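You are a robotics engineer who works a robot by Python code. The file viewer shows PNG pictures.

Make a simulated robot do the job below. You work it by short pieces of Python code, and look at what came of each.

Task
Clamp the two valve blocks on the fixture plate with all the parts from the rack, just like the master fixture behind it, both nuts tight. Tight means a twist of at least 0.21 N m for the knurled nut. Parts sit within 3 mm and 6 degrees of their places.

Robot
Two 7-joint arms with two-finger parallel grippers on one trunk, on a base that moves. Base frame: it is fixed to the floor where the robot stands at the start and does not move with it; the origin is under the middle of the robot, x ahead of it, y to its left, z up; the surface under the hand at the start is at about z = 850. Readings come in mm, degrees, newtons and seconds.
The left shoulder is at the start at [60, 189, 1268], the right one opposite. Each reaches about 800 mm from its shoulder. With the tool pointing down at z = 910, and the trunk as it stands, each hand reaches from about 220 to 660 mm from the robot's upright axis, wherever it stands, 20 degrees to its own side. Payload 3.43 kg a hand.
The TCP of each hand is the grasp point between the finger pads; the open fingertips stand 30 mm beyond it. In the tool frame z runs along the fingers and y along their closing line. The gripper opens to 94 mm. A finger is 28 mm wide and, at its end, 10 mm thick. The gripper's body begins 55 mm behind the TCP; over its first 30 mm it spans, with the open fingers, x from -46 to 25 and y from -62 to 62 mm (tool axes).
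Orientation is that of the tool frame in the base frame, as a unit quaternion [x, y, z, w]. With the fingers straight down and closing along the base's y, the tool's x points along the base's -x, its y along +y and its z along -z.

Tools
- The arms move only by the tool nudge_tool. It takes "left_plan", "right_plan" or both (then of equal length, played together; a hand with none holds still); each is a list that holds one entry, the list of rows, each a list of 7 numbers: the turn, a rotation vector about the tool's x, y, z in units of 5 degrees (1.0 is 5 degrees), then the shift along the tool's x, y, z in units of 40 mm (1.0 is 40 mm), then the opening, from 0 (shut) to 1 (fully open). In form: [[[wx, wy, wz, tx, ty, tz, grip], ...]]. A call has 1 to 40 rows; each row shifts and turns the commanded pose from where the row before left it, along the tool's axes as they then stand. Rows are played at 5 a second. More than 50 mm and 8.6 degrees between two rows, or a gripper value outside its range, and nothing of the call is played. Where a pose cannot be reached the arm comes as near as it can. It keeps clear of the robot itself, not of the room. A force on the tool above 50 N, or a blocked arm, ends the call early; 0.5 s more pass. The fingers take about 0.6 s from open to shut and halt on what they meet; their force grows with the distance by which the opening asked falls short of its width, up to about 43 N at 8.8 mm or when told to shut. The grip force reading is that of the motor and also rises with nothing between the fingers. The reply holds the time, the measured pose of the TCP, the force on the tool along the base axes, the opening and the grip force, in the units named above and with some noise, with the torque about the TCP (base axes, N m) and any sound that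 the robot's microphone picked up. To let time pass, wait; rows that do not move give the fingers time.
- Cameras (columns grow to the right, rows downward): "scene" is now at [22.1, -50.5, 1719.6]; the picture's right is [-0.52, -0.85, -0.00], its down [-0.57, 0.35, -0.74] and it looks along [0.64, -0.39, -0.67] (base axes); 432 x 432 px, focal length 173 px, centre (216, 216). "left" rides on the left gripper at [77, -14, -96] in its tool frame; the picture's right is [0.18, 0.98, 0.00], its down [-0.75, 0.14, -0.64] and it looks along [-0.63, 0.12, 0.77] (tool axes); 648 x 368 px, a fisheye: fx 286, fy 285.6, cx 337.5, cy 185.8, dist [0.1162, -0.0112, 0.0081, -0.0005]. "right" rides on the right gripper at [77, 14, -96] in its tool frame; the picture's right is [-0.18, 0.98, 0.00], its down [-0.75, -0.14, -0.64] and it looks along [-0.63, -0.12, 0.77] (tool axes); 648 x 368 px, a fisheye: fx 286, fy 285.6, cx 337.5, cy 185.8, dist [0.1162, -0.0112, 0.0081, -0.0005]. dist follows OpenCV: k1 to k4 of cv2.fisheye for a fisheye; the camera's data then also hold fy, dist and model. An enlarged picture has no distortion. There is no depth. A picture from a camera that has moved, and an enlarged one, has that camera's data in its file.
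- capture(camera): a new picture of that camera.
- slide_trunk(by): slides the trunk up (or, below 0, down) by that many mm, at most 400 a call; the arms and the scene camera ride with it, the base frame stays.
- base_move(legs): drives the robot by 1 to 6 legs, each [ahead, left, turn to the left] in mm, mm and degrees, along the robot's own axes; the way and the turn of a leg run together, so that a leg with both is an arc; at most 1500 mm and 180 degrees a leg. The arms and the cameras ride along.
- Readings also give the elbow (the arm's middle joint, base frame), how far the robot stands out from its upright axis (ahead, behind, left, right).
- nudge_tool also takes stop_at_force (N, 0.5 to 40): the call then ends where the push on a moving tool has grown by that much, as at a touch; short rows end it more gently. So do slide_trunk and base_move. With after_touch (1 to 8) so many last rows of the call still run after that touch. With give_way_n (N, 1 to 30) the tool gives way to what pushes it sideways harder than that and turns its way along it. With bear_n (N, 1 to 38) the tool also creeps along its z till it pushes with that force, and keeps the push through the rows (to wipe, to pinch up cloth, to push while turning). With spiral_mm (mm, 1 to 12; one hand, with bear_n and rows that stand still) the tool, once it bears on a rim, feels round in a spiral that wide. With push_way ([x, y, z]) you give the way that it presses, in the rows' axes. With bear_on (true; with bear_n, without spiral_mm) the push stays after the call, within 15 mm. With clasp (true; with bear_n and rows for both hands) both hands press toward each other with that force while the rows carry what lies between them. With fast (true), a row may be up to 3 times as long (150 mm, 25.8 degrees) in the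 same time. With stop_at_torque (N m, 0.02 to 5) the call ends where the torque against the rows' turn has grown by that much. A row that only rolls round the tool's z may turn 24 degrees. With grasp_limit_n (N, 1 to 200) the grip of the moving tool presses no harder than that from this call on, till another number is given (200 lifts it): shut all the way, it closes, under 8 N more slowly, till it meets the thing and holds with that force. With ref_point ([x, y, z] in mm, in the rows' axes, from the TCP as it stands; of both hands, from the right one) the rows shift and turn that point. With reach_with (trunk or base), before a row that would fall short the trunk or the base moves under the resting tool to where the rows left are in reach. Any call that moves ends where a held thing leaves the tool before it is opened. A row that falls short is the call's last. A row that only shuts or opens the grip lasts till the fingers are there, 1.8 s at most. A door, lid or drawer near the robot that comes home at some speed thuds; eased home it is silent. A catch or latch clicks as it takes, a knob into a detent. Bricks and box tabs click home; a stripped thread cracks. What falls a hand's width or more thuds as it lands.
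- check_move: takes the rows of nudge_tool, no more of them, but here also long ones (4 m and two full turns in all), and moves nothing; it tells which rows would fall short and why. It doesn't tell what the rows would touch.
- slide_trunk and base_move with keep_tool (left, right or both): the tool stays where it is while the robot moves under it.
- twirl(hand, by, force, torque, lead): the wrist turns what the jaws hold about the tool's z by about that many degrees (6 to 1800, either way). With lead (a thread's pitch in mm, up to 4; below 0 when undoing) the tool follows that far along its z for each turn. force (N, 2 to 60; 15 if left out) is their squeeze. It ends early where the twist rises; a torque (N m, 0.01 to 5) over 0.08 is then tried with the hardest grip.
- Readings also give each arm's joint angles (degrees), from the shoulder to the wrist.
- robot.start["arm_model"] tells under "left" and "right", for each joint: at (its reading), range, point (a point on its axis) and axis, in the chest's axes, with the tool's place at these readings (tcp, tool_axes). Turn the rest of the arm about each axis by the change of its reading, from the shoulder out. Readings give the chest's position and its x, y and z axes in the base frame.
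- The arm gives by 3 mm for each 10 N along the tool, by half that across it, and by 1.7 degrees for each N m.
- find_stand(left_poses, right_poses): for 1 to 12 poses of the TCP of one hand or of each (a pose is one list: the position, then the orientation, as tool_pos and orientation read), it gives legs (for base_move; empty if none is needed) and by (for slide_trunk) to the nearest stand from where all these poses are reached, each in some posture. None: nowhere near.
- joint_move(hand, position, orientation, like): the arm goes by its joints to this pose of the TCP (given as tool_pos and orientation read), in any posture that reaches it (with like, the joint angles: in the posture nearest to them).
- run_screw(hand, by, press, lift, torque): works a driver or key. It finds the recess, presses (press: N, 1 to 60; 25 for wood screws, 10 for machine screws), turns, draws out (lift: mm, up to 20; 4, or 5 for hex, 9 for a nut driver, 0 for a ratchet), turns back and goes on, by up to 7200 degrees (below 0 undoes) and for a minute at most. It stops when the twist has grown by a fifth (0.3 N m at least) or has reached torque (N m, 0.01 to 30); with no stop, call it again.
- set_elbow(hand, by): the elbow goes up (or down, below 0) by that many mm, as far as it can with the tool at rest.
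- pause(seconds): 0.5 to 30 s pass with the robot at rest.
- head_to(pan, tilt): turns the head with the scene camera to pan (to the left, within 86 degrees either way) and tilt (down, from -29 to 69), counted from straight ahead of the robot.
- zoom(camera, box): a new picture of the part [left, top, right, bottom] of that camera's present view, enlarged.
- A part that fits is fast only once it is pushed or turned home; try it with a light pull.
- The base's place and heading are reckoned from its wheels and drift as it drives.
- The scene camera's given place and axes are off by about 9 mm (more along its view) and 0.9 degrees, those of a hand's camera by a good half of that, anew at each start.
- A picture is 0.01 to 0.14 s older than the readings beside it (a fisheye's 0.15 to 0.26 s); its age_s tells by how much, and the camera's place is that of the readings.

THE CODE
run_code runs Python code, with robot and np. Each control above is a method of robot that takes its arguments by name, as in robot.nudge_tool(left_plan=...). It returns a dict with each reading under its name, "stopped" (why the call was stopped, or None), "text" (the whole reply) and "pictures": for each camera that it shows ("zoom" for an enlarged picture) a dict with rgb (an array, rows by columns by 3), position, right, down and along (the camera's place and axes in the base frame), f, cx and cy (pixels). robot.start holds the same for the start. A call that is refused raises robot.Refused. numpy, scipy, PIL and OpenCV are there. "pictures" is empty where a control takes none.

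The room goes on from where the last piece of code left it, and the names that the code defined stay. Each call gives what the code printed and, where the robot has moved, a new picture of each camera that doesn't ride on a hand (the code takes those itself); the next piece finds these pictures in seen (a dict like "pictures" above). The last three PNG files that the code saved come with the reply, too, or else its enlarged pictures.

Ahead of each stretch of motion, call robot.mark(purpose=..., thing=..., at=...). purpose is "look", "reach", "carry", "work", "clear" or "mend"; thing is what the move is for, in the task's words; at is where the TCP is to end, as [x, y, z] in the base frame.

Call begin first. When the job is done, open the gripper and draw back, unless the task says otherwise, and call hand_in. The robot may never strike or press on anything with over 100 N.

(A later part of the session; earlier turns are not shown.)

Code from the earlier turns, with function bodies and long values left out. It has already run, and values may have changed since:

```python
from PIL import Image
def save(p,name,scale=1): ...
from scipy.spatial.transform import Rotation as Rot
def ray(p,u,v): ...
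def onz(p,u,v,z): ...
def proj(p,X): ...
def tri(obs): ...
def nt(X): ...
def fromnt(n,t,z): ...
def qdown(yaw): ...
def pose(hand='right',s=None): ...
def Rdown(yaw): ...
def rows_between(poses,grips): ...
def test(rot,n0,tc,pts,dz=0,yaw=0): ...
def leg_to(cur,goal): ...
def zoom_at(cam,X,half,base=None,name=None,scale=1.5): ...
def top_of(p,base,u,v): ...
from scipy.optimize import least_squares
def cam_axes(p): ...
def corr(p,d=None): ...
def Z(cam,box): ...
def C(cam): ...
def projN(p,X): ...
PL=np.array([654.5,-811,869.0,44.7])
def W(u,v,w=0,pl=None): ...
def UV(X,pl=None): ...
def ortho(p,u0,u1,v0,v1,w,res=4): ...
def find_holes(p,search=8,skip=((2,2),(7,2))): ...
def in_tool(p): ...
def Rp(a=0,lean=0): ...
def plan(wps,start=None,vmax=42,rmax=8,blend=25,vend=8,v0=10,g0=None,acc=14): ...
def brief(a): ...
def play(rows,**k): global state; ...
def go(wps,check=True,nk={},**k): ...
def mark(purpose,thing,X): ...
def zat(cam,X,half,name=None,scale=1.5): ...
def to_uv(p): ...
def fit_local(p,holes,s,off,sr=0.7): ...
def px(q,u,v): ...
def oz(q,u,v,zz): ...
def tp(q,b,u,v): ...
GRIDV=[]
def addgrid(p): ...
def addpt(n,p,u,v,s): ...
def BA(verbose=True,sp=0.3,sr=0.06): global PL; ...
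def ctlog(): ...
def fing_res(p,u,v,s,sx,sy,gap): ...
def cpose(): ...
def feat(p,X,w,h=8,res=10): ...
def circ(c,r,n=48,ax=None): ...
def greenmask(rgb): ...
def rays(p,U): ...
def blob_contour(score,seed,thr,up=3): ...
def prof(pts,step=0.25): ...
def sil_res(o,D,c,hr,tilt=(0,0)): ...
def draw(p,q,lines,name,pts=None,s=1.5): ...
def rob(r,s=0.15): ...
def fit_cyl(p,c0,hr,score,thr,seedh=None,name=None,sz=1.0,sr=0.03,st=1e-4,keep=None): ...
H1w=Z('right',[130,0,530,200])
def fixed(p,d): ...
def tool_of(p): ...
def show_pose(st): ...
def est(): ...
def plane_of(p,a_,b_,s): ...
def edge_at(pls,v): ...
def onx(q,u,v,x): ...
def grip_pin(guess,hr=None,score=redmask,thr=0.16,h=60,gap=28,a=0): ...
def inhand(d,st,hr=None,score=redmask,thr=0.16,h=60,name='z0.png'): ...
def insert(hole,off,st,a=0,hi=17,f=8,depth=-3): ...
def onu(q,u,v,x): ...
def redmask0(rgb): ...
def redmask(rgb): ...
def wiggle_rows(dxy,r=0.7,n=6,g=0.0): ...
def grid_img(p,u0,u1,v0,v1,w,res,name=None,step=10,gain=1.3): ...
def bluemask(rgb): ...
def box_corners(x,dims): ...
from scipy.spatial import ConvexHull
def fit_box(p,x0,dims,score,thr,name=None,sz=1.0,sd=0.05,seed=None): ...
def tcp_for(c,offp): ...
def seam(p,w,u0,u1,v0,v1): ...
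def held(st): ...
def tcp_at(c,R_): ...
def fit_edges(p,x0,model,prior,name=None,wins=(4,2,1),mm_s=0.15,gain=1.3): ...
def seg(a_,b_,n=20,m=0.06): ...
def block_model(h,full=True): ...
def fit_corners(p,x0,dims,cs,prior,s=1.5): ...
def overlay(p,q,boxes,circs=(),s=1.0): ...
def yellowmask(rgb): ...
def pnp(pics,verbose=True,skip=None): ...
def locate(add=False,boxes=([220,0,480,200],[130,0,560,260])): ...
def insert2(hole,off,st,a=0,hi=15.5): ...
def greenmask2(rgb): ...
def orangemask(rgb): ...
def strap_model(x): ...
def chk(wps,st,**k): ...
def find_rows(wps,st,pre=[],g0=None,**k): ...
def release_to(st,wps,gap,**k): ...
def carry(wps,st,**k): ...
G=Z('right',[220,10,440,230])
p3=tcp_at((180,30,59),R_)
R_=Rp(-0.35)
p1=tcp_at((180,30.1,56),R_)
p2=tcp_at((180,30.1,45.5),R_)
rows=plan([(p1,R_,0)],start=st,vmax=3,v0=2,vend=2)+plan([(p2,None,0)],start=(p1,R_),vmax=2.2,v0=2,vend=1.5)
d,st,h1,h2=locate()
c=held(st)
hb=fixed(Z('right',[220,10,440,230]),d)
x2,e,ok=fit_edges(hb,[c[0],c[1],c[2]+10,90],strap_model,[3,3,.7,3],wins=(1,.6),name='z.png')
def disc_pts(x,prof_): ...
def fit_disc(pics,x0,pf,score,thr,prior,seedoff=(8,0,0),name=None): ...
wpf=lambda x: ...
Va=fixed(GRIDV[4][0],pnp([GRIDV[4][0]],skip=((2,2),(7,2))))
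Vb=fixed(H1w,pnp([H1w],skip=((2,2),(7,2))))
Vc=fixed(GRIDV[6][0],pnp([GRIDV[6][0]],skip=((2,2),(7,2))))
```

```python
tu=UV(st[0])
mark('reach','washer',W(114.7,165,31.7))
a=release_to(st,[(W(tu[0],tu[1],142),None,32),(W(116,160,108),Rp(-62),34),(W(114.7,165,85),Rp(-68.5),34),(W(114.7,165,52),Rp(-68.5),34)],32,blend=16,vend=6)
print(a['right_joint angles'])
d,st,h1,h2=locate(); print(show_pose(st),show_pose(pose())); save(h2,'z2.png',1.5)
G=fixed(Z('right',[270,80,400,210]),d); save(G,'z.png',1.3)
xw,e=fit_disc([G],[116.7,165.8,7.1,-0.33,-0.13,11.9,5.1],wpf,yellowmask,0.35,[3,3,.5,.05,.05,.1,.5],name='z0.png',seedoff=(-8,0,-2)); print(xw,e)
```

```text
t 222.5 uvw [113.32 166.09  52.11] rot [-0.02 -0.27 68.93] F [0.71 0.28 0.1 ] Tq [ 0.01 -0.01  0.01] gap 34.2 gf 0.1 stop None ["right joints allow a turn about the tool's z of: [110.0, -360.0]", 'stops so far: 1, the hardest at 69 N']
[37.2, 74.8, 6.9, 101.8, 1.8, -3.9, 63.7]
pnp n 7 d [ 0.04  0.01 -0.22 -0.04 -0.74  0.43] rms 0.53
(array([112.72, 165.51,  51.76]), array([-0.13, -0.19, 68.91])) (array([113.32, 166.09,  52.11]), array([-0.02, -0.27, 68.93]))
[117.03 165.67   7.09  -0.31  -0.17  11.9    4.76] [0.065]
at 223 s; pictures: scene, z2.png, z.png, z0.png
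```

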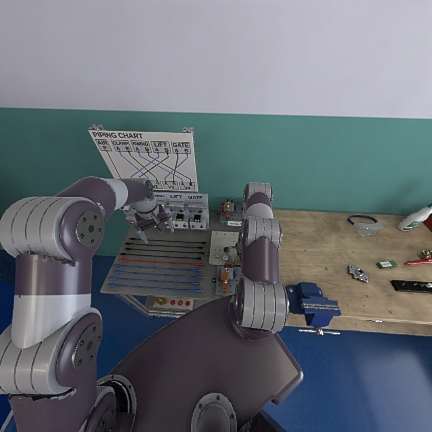

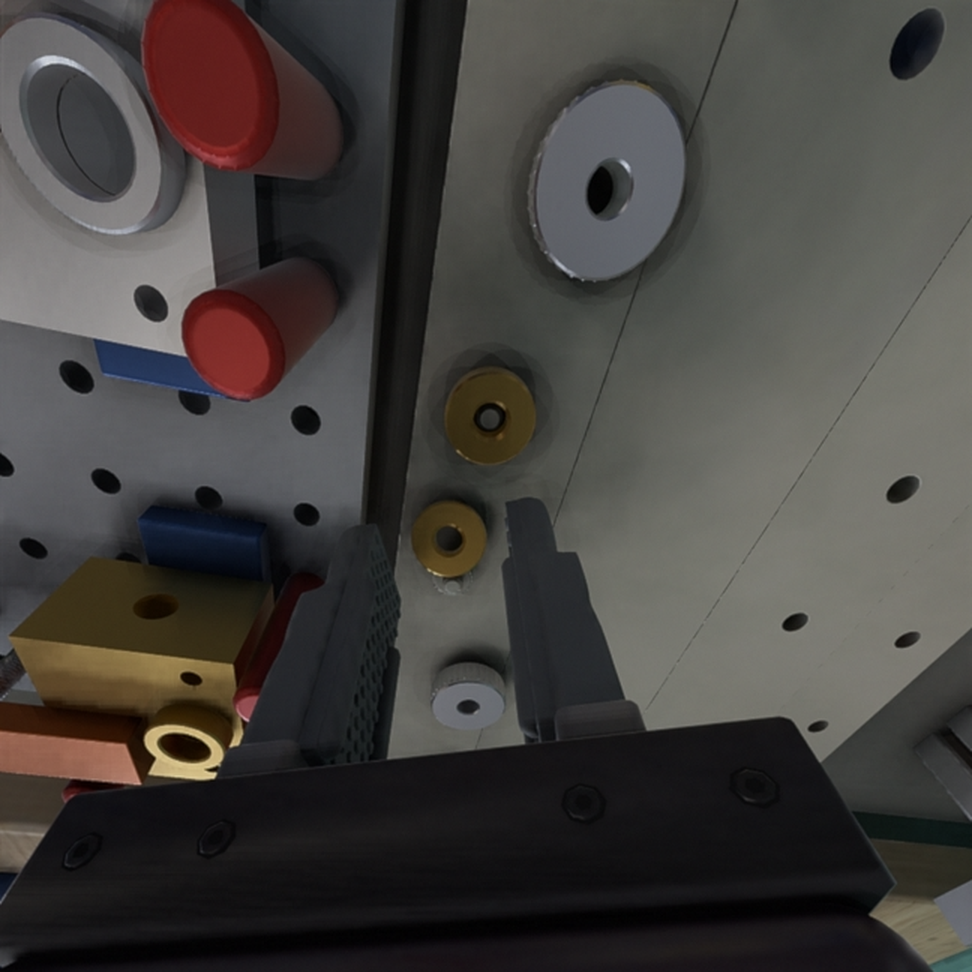

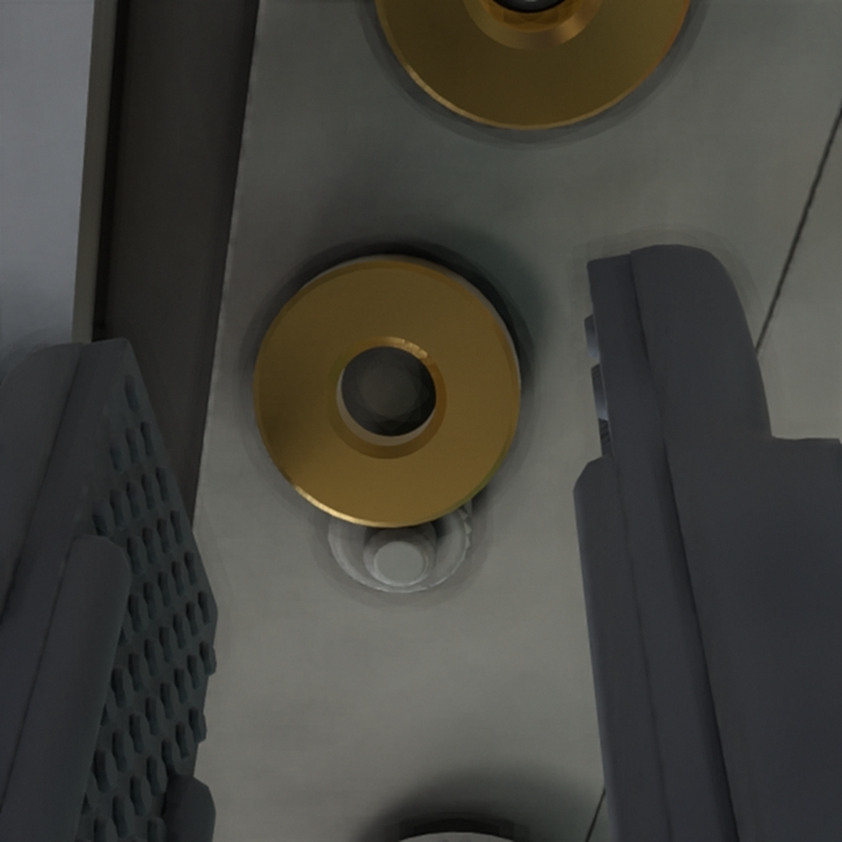

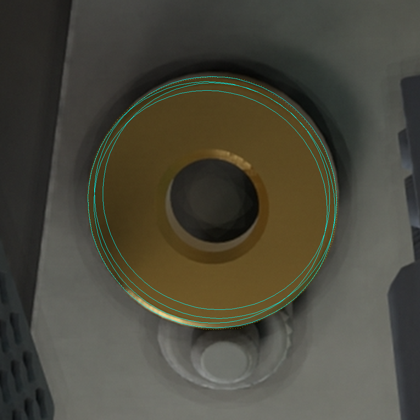

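```python
R_=Rp(-68.5); g=34/94.2
p1=W(115.0,164.9,38); p2=W(115.0,164.9,31.9)
rows=plan([(p1,R_,34)],start=st,g0=g,vmax=5,v0=4,vend=4)+plan([(p2,None,34)],start=(p1,R_),g0=g,vmax=2.1,v0=2.1,vend=2)+[[0,0,0,0,0,0,g],[0,0,0,0,0,0,0.0]]
a=play(rows,stop_at_force=6)
d,st,h1,h2=locate(); print(show_pose(st))
G2=fixed(Z('right',[270,100,400,230]),d); save(G2,'z.png',1.3)
```

```text
t 224.8 uvw [117.77 164.86  32.31] rot [ 0.    0.   68.24] F [-0.64 -0.21 -0.1 ] Tq [-0.   -0.01  0.  ] gap 22.8 gf 42.9 stop None ["right joints allow a turn about the tool's z of: [110.0, -360.0]", 'stops so far: 1, the hardest at 69 N']
pnp n 5 d [ 0.07  0.01 -0.08 -1.27 -1.31  1.66] rms 0.67
(array([116.62, 163.94,  30.79]), array([-0.02, -0.02, 68.39]))
at 225 s; pictures: scene, z.png
```

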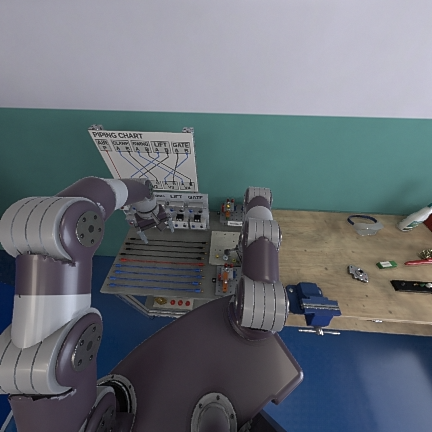

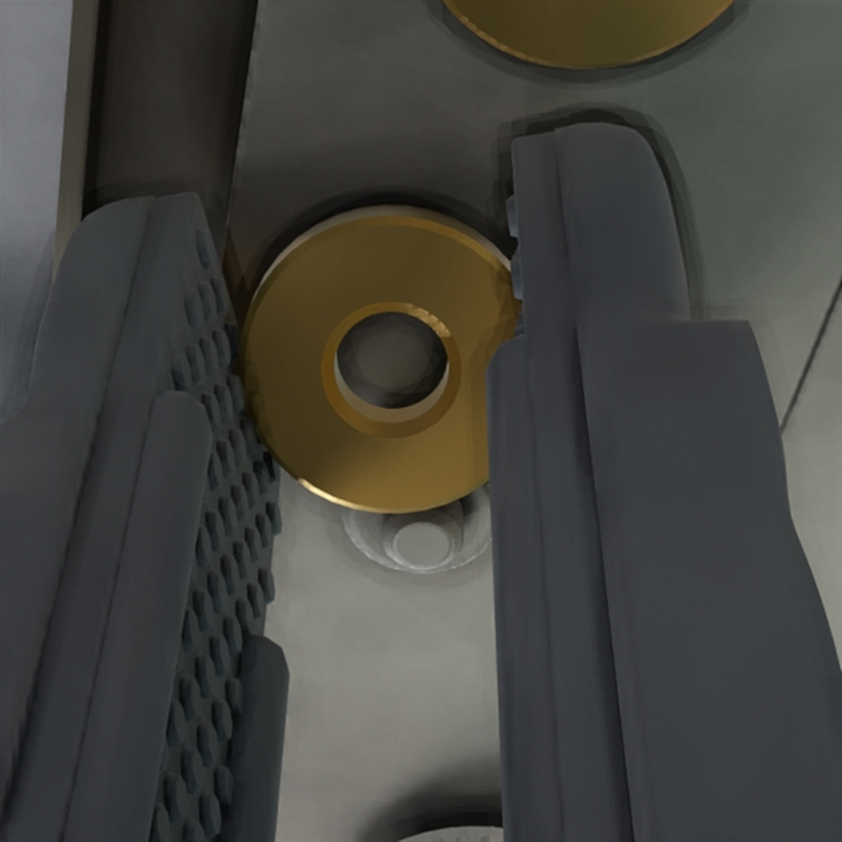

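```python
def washer_model(x):
    L=disc_pts(x,[(-0.7,11.95),(0,5.9)]); 
    return [L[0][::2],L[1][::2]]
xw2,e,ok=fit_edges(G2,[117.3,165,7.1,-0.32,-0.15],washer_model,[3,3,.7,.02,.02],wins=(1.2,.6,.4),name='z0.png'); print(xw2,e,ok)
ot=st[1].inv().apply(W(*xw2[:3])-st[0]); nt_=st[1].inv().apply(W(xw2[3],xw2[4],1)-W(0,0,0)); nt_/=np.linalg.norm(nt_); print(ot,nt_,np.degrees(np.arcsin(nt_[0])))
R_=Rp(0,-19.5); print(UV(R_.apply(nt_)+PL[:3]))
st=est(); u0=UV(st[0])
mark('carry','washer',tcp_at((180,30,63),R_))
a=carry([(W(u0[0],u0[1],108),None,0),(tcp_at((177,42,126),R_),Rp(-4,-18.5),0),(tcp_at((180,30,125),R_),R_,0),(tcp_at((180,30,108),R_),R_,0)],st,blend=16,v0=6,acc=12,vend=5)
d,st,h1,h2=locate(); c=held(st); print(c,show_pose(st),a['right_joint angles']); save(h2,'z2.png',1.5)
hb=fixed(Z('right',[270,100,400,230]),d); nw=UV(st[1].apply(nt_)+PL[:3])
x3,e,ok=fit_edges(hb,[c[0],c[1],c[2],nw[0],nw[1]],washer_model,[3,3,.5,.03,.03],wins=(1.2,.6,.4),name='z.png'); print(x3,e,ok)
```

```text
[116.38 164.15   7.84  -0.36  -0.17] 0.112 0.82
[ 0.15  0.27 22.95] [ 0.36 -0.02 -0.93] 21.4031526424043
[ 0.02 -0.03  1.  ]
t 228.7 uvw [178.45  36.65 129.81] rot [-0.16 19.52  0.16] F [ 0.49 -0.78  0.1 ] Tq [-0.01  0.05 -0.02] gap 22.8 gf 43.1 stop None ["right joints allow a turn about the tool's z of: [180.0, -190.0]", 'stops so far: 1, the hardest at 69 N']
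pnp n 24 d [ 0.05 -0.04 -0.08  0.21 -1.02 -0.72] rms 0.47
[178.44  27.93 108.49] (array([178.76,  35.79, 130.04]), array([-0.12, 19.68,  0.1 ])) [51.3, 43.1, 40.8, 99.8, -20.9, 16.0, 3.7]
[178.98  28.35 107.89   0.05   0.02] 0.14 0.7
at 229 s; pictures: scene, z0.png, z2.png, z.png
```

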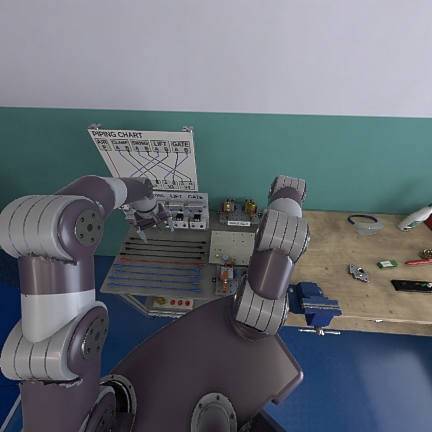

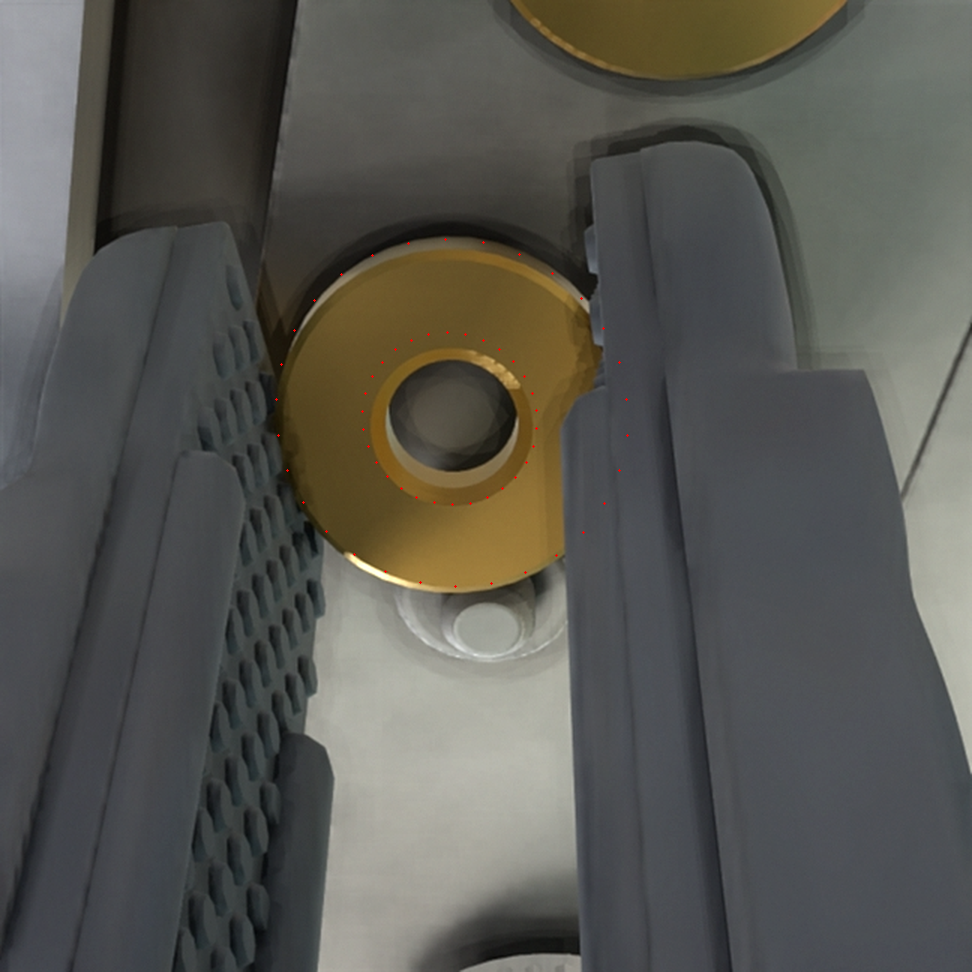

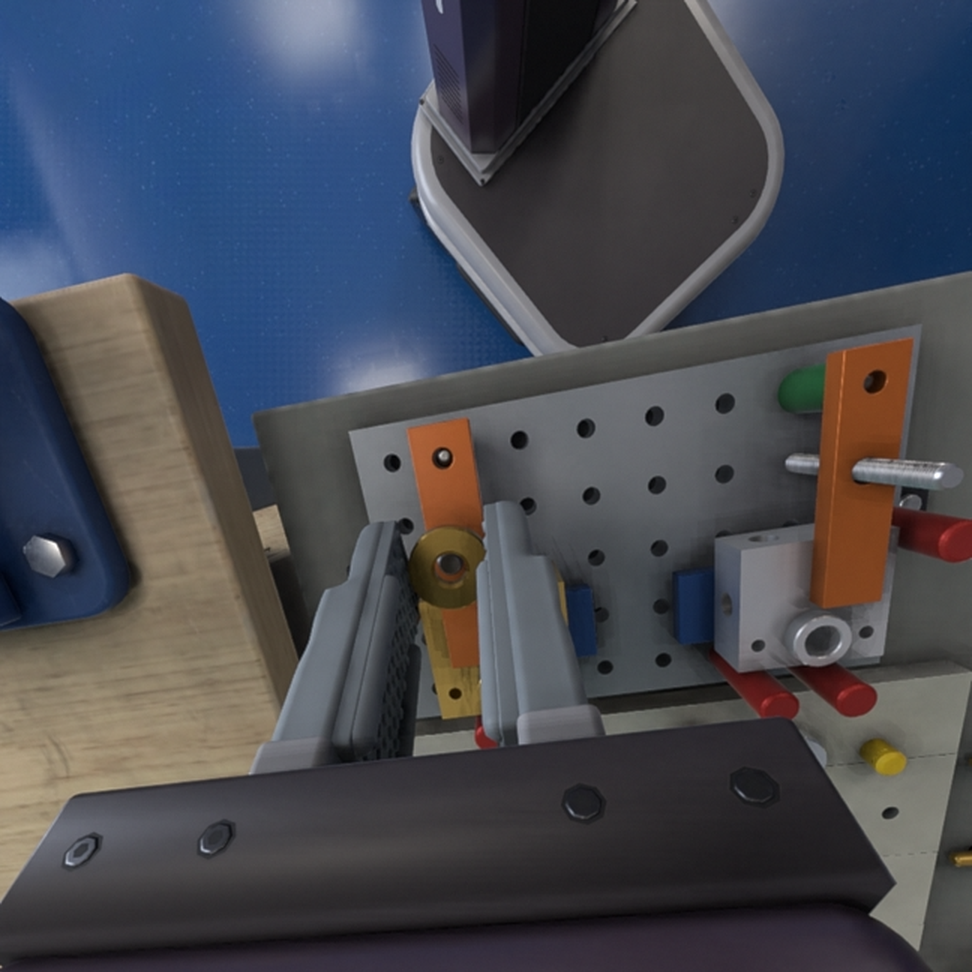

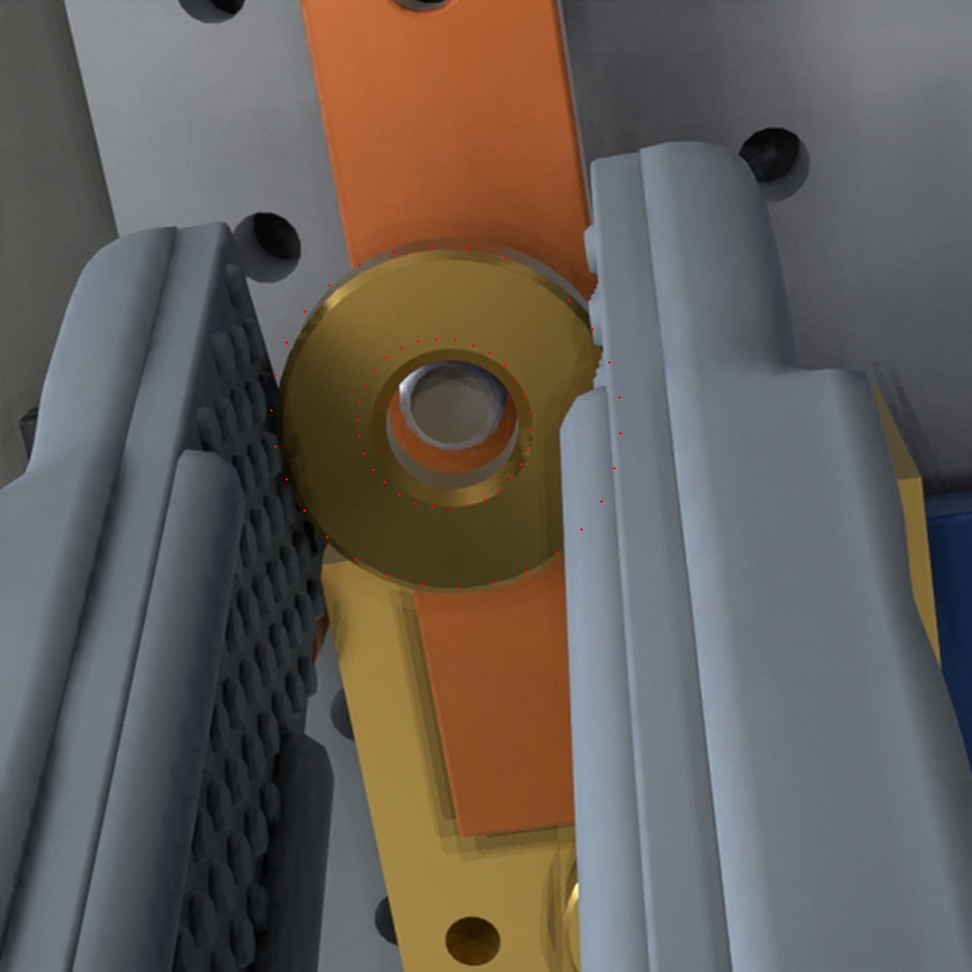

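```python
def washer_model(x):
    L=disc_pts(x,[(-0.7,11.9),(0,5.5)]); return [L[0][::2],L[1][::2]]
q=to_uv(corr(hb)); cw=onz(q,452/1.5,427/1.5,108.0); cs=onz(q,453/1.5,406/1.5,95); print(cw,cs)
x3,e,ok=fit_edges(hb,[cw[0],cw[1],cw[2],0.02,0],washer_model,[3,3,.7,.02,.02],wins=(.5,.4),name='z0.png'); print(x3,e,ok)
ot=st[1].inv().apply(W(x3[0],x3[1],x3[2]-5)-st[0])
tgt=cs[:2]
p1=tcp_at((*tgt,98.5),R_); p2=tcp_at((*tgt,91),R_); p3=tcp_at((*tgt,63),R_); p4=tcp_at((*tgt,56),R_)
rows=plan([(p1,R_,0)],start=st,vmax=3,v0=3,vend=2)+[[0,0,0,0,0,0,0.0]]+plan([(p2,None,0)],start=(p1,R_),vmax=2,v0=1.5,vend=2)+plan([(p3,None,0)],start=(p2,R_),vmax=5,v0=4,vend=3)+plan([(p4,None,0)],start=(p3,R_),vmax=2,v0=2,vend=1.5)
a=play(rows,stop_at_force=5)
d,st,h1,h2=locate(); c=held(st); print(c,show_pose(st)[1])
hb=fixed(Z('right',[270,100,400,230]),d); save(hb,'z.png',1.3)
```

```text
[178.42  28.57 108.  ] [179.68  30.19  95.  ]
[178.49  28.56 108.25  -0.01  -0.  ] 0.06 0.93
t 230.7 uvw [180.65  37.42 122.11] rot [-0.24 19.11 -0.3 ] F [-2.69 -0.98 -0.6 ] Tq [-0.01  0.03 -0.02] gap 22.8 gf 42.9 stop stopped in row 8 (right hand): the force on the tool changed by as much as was asked; the commanded pose now lies on the row's line, as far along as the tool got ["right joints allow a turn about the tool's z of: [180.0, -190.0]", 'stops so far: 1, the hardest at 69 N', "stopped in row 8 (right hand): the force on the tool changed by as much as was asked; the commanded pose now lies on the row's line, as far along as the tool got"]
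pnp n 26 d [-0.   -0.06 -0.06 -0.21 -1.81  0.14] rms 0.49
[180.33  29.98  94.  ] [-0.17 19.28 -0.31]
at 231 s; pictures: scene, z0.png, z.png
```

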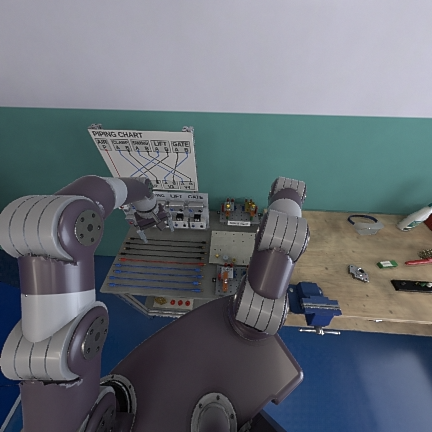

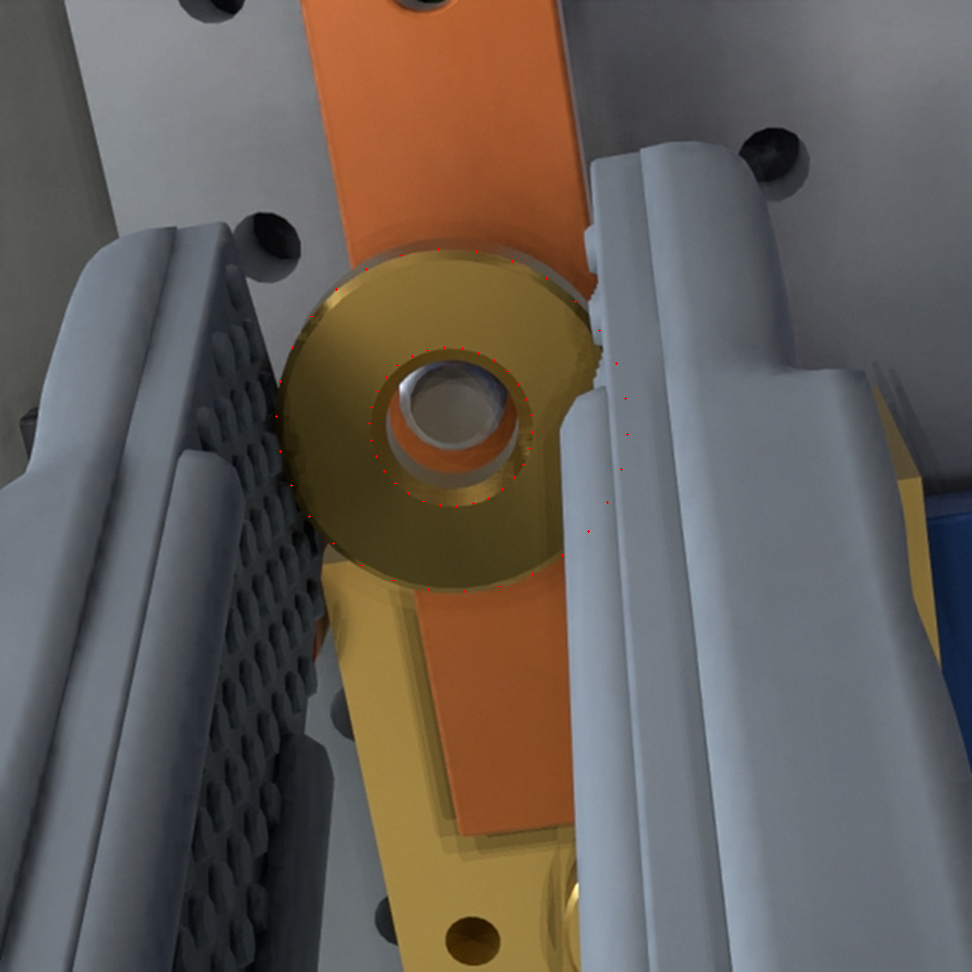

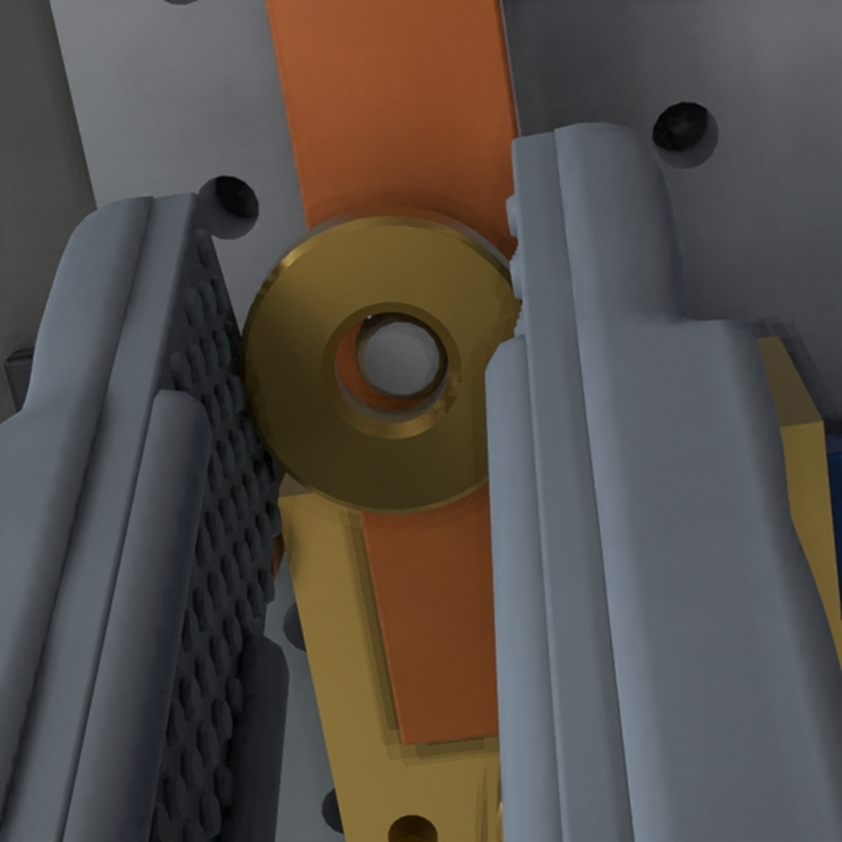

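```python
import inspect
print(ot, show_pose(st))
p=Z('right',[270,100,400,230]); save(p,'a.png')
```

```text
[-2.21  0.21 27.66] (array([180.62,  37.03, 120.84]), array([-0.17, 19.28, -0.31]))
at 231 s; pictures: a.png
```

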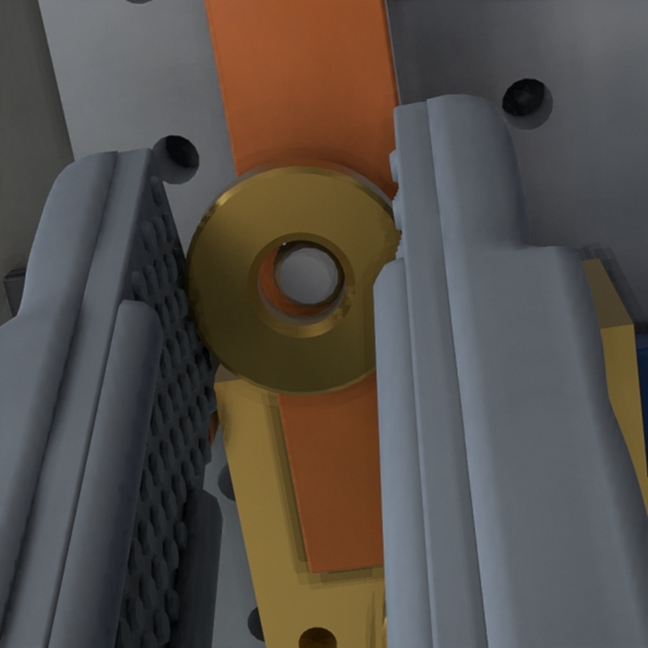

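```python
d,st,h1,h2=locate(); c=held(st); print(c,show_pose(st))
tgt=np.array([179.6,29.9,c[2]])
mark('carry','washer',tcp_at([179.6,29.9,66.5],R_))
poses=[st,(tcp_at(tgt,R_),R_)]+[(tcp_at([179.6,29.9,w],R_),R_) for w in [93,91.5,89.5,87,84,80,76,72,69,66.5]]
rows=rows_between(poses,[0]*(len(poses)-1))
a=play(rows,stop_at_force=8)
d,st,h1,h2=locate(); print(held(st),show_pose(st))
p=Z('right',[270,100,400,230]); save(p,'a.png')
```

```text
pnp n 26 d [-0.   -0.06 -0.06 -0.2  -1.8   0.14] rms 0.49
[180.33  29.98  94.  ] (array([180.62,  37.03, 120.84]), array([-0.17, 19.28, -0.3 ]))
t 233.2 uvw [180.44  37.77  94.81] rot [ 0.1  19.5   0.32] F [-1.07 -0.91  0.9 ] Tq [-0.04  0.04  0.  ] gap 22.8 gf 42.9 stop None ["right joints allow a turn about the tool's z of: [170.0, -200.0]", 'stops so far: 1, the hardest at 69 N']
pnp n 24 d [-0.02 -0.05 -0.14 -0.23 -1.53 -0.58] rms 0.51
[180.22  30.35  68.33] (array([180.39,  37.51,  95.15]), array([ 0.11, 19.51,  0.28]))
at 233 s; pictures: scene, a.png
```

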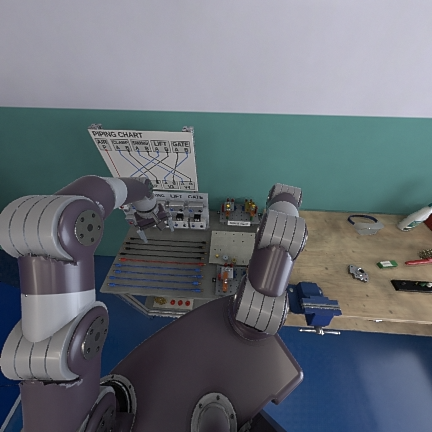

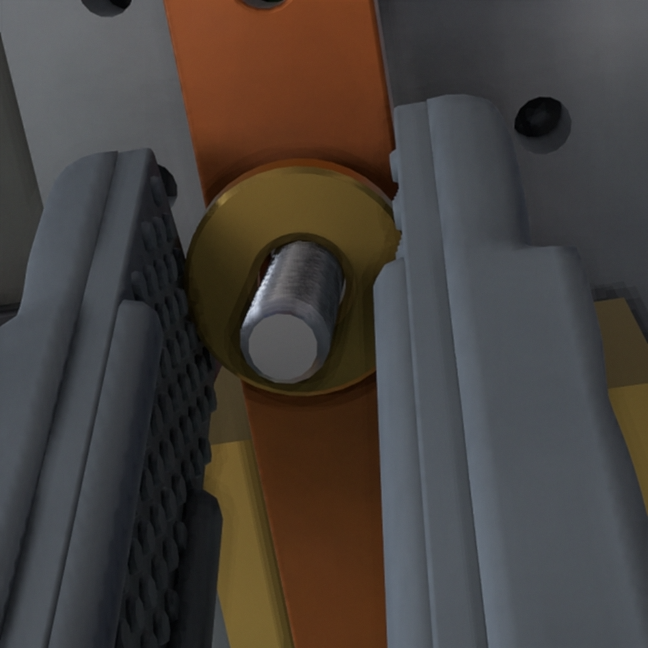

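```python
u0=UV(st[0])
mark('clear','washer',W(u0[0],u0[1],140))
wps=[(W(u0[0],u0[1],150),None,34),(W(100,140,125),Rp(0,0),34),(W(77,170.3,95),Rp(0,0),34),(W(77,170.3,58),Rp(0,0),34)]
pre=rows_between([st,(st[0]+np.array([0,0,-2.0]),st[1])],[0])+[[0,0,0,0,0,0,34/94.2]]
st2=(st[0]+np.array([0,0,-2.0]),st[1])
rows=find_rows(wps,st2,pre,34/94.2)
mark('reach','washer',W(77,170.3,58))
a=play(rows)
d,st,h1,h2=locate(); print(show_pose(st))
p=Z('right',[250,40,400,190]); save(p,'a.png'); save(h2,'b.png')
```

```text
t 236.2 uvw [ 76.93 170.3   61.31] rot [ 0.17  0.19 -0.  ] F [0.   0.14 0.3 ] Tq [-0.01  0.02  0.03] gap 33.8 gf 0.1 stop None ["right joints allow a turn about the tool's z of: [170.0, -330.0]", 'stops so far: 1, the hardest at 69 N']
pnp n 5 d [-0.01  0.01  0.03  1.64  1.04 -2.8 ] rms 0.85
(array([ 76.21, 170.8 ,  63.14]), array([ 0.14,  0.08, -0.03]))
at 236 s; pictures: scene, a.png, b.png
```

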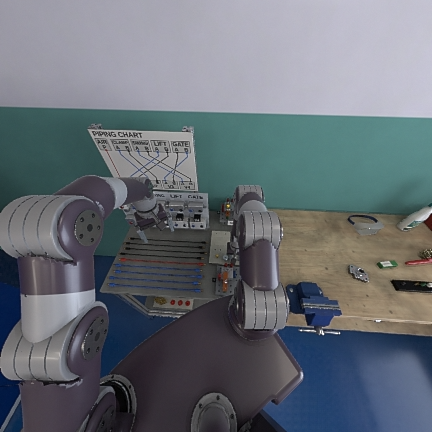

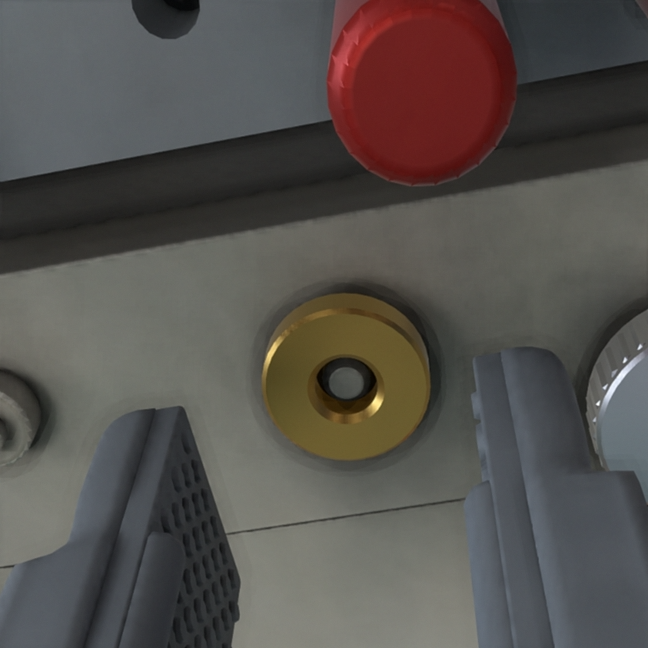

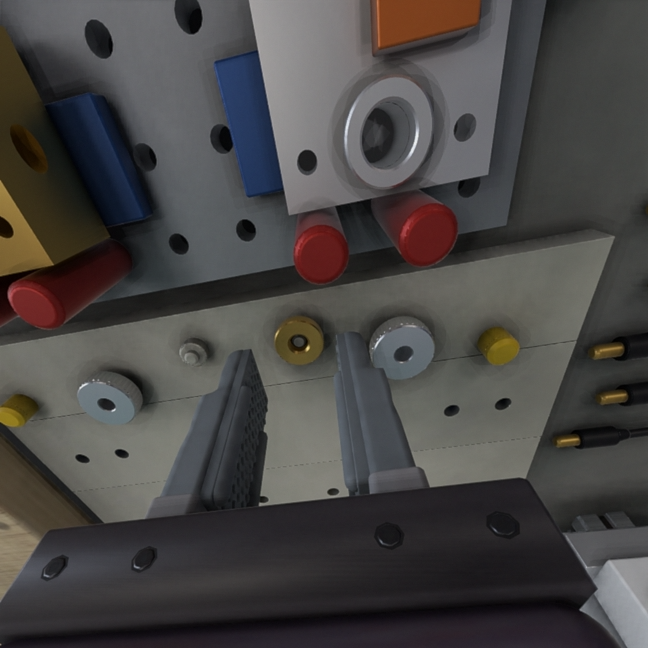

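```python
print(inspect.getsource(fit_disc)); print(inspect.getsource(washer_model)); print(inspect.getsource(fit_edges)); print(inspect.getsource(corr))
print(show_pose(est()), show_pose(cpose()), show_pose(pose()))
p=Z('right',[270,80,380,190])
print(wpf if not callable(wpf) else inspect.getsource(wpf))
```

```text
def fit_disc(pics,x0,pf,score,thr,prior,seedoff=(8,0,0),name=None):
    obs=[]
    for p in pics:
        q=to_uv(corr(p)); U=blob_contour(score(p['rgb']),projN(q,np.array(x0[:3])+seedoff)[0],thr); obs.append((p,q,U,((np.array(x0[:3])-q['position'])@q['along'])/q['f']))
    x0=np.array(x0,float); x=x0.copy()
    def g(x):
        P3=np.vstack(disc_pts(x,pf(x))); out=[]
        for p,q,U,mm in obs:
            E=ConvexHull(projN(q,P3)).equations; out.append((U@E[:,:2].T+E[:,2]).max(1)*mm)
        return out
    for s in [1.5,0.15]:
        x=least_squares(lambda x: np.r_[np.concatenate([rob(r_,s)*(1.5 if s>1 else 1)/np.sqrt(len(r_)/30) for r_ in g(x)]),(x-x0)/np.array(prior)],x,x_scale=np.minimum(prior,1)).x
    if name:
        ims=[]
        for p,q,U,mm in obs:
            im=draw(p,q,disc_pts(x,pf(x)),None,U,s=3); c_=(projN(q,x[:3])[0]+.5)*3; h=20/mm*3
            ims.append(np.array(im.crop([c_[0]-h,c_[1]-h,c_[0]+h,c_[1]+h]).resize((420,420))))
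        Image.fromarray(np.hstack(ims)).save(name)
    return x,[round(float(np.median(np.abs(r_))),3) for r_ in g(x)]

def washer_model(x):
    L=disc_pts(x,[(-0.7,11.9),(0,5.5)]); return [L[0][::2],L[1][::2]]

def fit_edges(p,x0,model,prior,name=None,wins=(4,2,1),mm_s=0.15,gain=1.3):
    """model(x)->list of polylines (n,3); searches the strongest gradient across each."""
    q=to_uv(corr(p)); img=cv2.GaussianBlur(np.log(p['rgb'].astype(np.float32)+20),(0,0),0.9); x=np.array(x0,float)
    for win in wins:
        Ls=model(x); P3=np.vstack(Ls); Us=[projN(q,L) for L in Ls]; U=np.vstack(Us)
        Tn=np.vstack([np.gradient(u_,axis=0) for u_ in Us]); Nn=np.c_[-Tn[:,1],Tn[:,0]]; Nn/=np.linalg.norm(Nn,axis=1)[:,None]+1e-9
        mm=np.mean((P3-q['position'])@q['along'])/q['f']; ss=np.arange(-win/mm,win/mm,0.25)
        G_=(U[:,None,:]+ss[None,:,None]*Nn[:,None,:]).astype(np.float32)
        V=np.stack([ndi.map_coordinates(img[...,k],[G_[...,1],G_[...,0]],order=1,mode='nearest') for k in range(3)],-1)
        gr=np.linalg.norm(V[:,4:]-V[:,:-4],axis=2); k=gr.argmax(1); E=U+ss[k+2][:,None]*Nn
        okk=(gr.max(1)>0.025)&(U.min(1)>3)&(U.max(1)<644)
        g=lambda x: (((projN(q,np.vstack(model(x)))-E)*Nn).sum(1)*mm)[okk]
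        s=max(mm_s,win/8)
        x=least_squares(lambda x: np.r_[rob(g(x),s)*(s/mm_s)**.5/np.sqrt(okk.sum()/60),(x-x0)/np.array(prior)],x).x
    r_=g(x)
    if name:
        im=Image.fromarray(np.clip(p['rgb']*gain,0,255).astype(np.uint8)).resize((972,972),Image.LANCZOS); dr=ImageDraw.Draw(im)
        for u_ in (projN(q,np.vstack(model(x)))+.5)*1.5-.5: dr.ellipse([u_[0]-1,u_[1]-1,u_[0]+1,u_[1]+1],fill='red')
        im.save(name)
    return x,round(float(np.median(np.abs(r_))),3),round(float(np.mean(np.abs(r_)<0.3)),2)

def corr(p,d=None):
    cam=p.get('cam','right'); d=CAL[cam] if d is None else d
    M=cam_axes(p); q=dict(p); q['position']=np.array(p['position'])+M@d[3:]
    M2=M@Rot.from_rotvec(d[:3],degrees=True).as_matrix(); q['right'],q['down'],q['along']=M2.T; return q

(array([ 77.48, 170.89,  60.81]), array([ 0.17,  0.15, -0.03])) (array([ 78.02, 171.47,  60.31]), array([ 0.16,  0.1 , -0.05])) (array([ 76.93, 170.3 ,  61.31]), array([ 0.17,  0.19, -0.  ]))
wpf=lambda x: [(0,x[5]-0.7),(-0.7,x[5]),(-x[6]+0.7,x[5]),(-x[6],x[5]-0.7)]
at 236 s; pictures: 548_zoom.png
```

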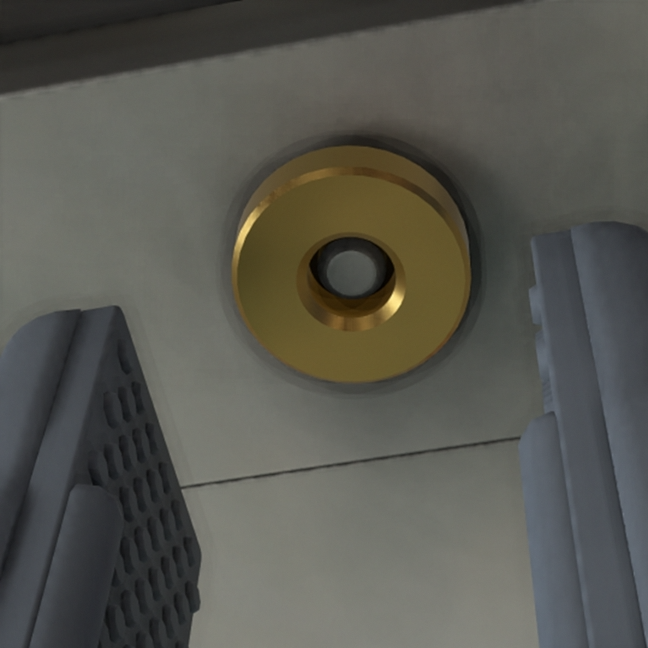

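```python
pics=[Z('right',[270,80,380,190]) for i in range(3)]
x,r=fit_disc(pics,[77,170.3,10,0,0,11.95,5],wpf,yellowmask,0.35,[5,5,1.5,.02,.02,.05,.1],name='a.png'); print(x,r)
cs=[cpose() for i in range(6)]; stc=(np.mean([c[0] for c in cs],0),Rot.concatenate([c[1] for c in cs]).mean()); print(show_pose(stc))
print([show_pose(tool_of(p))[0] for p in pics])
```

```text
[ 78.58 169.96   9.02  -0.01  -0.03  11.93   5.06] [0.045, 0.045, 0.046]
(array([ 78.02, 171.47,  60.31]), array([ 0.16,  0.1 , -0.05]))
[array([ 78.02, 171.47,  60.31]), array([ 78.02, 171.47,  60.31]), array([ 78.02, 171.47,  60.31])]
at 236 s; pictures: a.png
```

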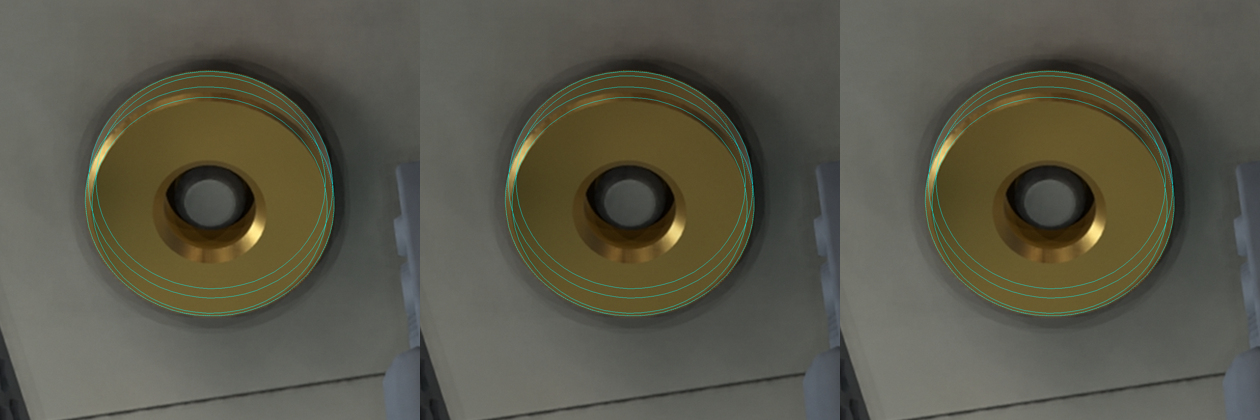

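```python
mark('reach','washer',W(78.58,169.96,32.3))
rows=plan([(W(78.58,169.96,45),Rp(0),32),(W(78.58,169.96,32.3),Rp(0),32)],start=stc,vmax=12,v0=6,vend=3,acc=4,blend=5)
a=play(rows+[[0,0,0,0,0,0,0]])
p=Z('right',[270,100,400,230]); save(p,'a.png')
```

```text
t 237.9 uvw [ 76.99 168.81  30.81] rot [ 0.11  0.04 -0.  ] F [ 0.71 -0.43 -0.2 ] Tq [ 0.02 -0.01 -0.01] gap 22.6 gf 43.2 stop None ["right joints allow a turn about the tool's z of: [330.0, -330.0]", 'stops so far: 1, the hardest at 69 N']
at 238 s; pictures: scene, a.png
```

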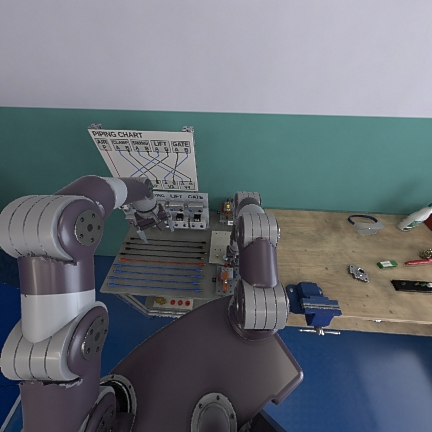

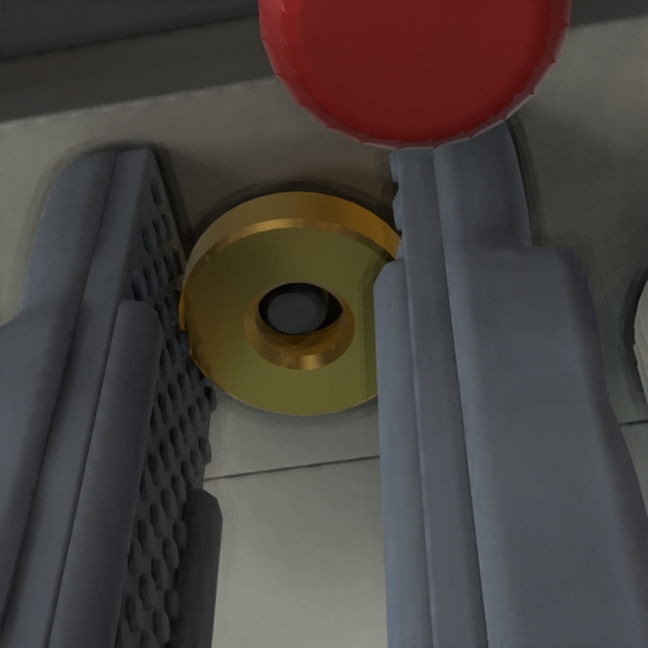

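```python
st=est(); u0=UV(st[0]); print(u0)
mark('carry','washer',W(30,30,113))
a=carry([(W(u0[0],u0[1],110),Rp(0),0),(W(30,30,135),Rp(0),0),(W(30,30,113),Rp(0),0)],st,vend=4)
d,st,h1,h2=locate(); print(show_pose(st))
p=Z('right',[270,100,400,230]); pf=fixed(p,d)
c0=UV(st[0]+st[1].apply([0,0,21.5]))
x,m,fr=fit_edges(pf,np.r_[c0,0,0],washer_model,[3,3,3,.1,.1],name='a.png'); print(x,m,fr)
```

```text
[ 76.1  169.56  29.97]
t 240.2 uvw [ 32.59  25.77 110.81] rot [ 0.11  0.04 -0.  ] F [-0.92 -0.77  0.4 ] Tq [-0.01  0.01  0.03] gap 22.6 gf 42.5 stop None ["right joints allow a turn about the tool's z of: [150.0, -190.0]", 'stops so far: 1, the hardest at 69 N']
pnp n 22 d [ 0.09  0.04  0.02 -0.2  -1.66  0.  ] rms 0.54
(array([ 31.91,  27.18, 110.51]), array([-0.07,  0.  , -0.07]))
[32.51 28.65 89.98 -0.17  0.35] 0.539 0.34
at 240 s; pictures: scene, a.png
```

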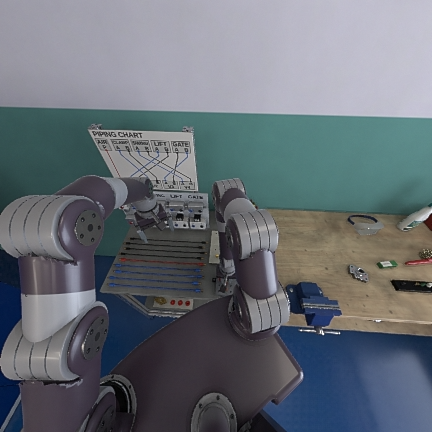

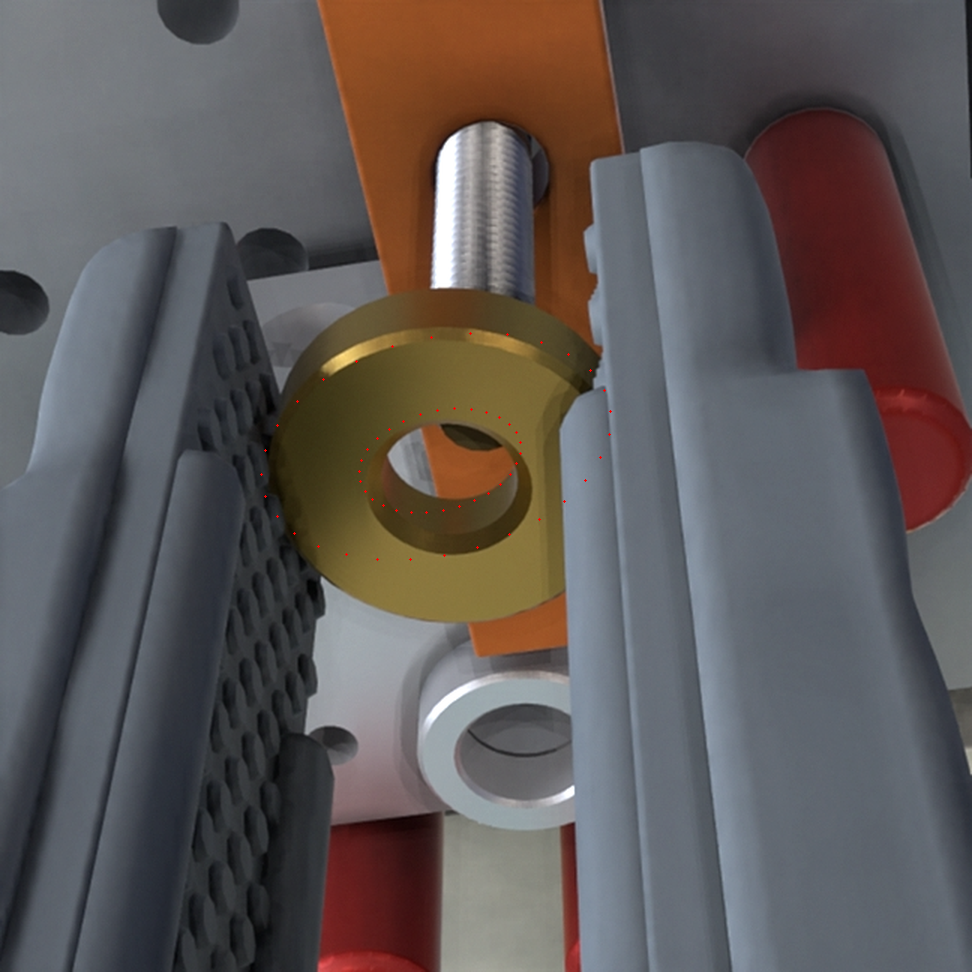

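```python
q=to_uv(corr(pf))
for w in [88,89,90,91]:
    print(w,onz(q,300,325,w))
best=[]
for w in [88.5,89.5,90.5]:
    c0=onz(q,300,325,w)
    x,m,fr=fit_edges(pf,np.r_[c0[:3],0,0],washer_model,[1,1,1,.03,.03],name='a.png',wins=(1.2,0.8,0.5)); print(x,m,fr)
```

```text
88 [32.57 32.21 88.  ]
89 [32.42 31.51 89.  ]
90 [32.27 30.81 90.  ]
91 [32.11 30.11 91.  ]
[32.6  32.25 88.39 -0.01 -0.02] 0.106 0.84
[32.37 30.51 90.46  0.03 -0.04] 0.136 0.8
[32.19 29.85 91.4   0.02 -0.03] 0.068 0.75
at 240 s; pictures: a.png
```

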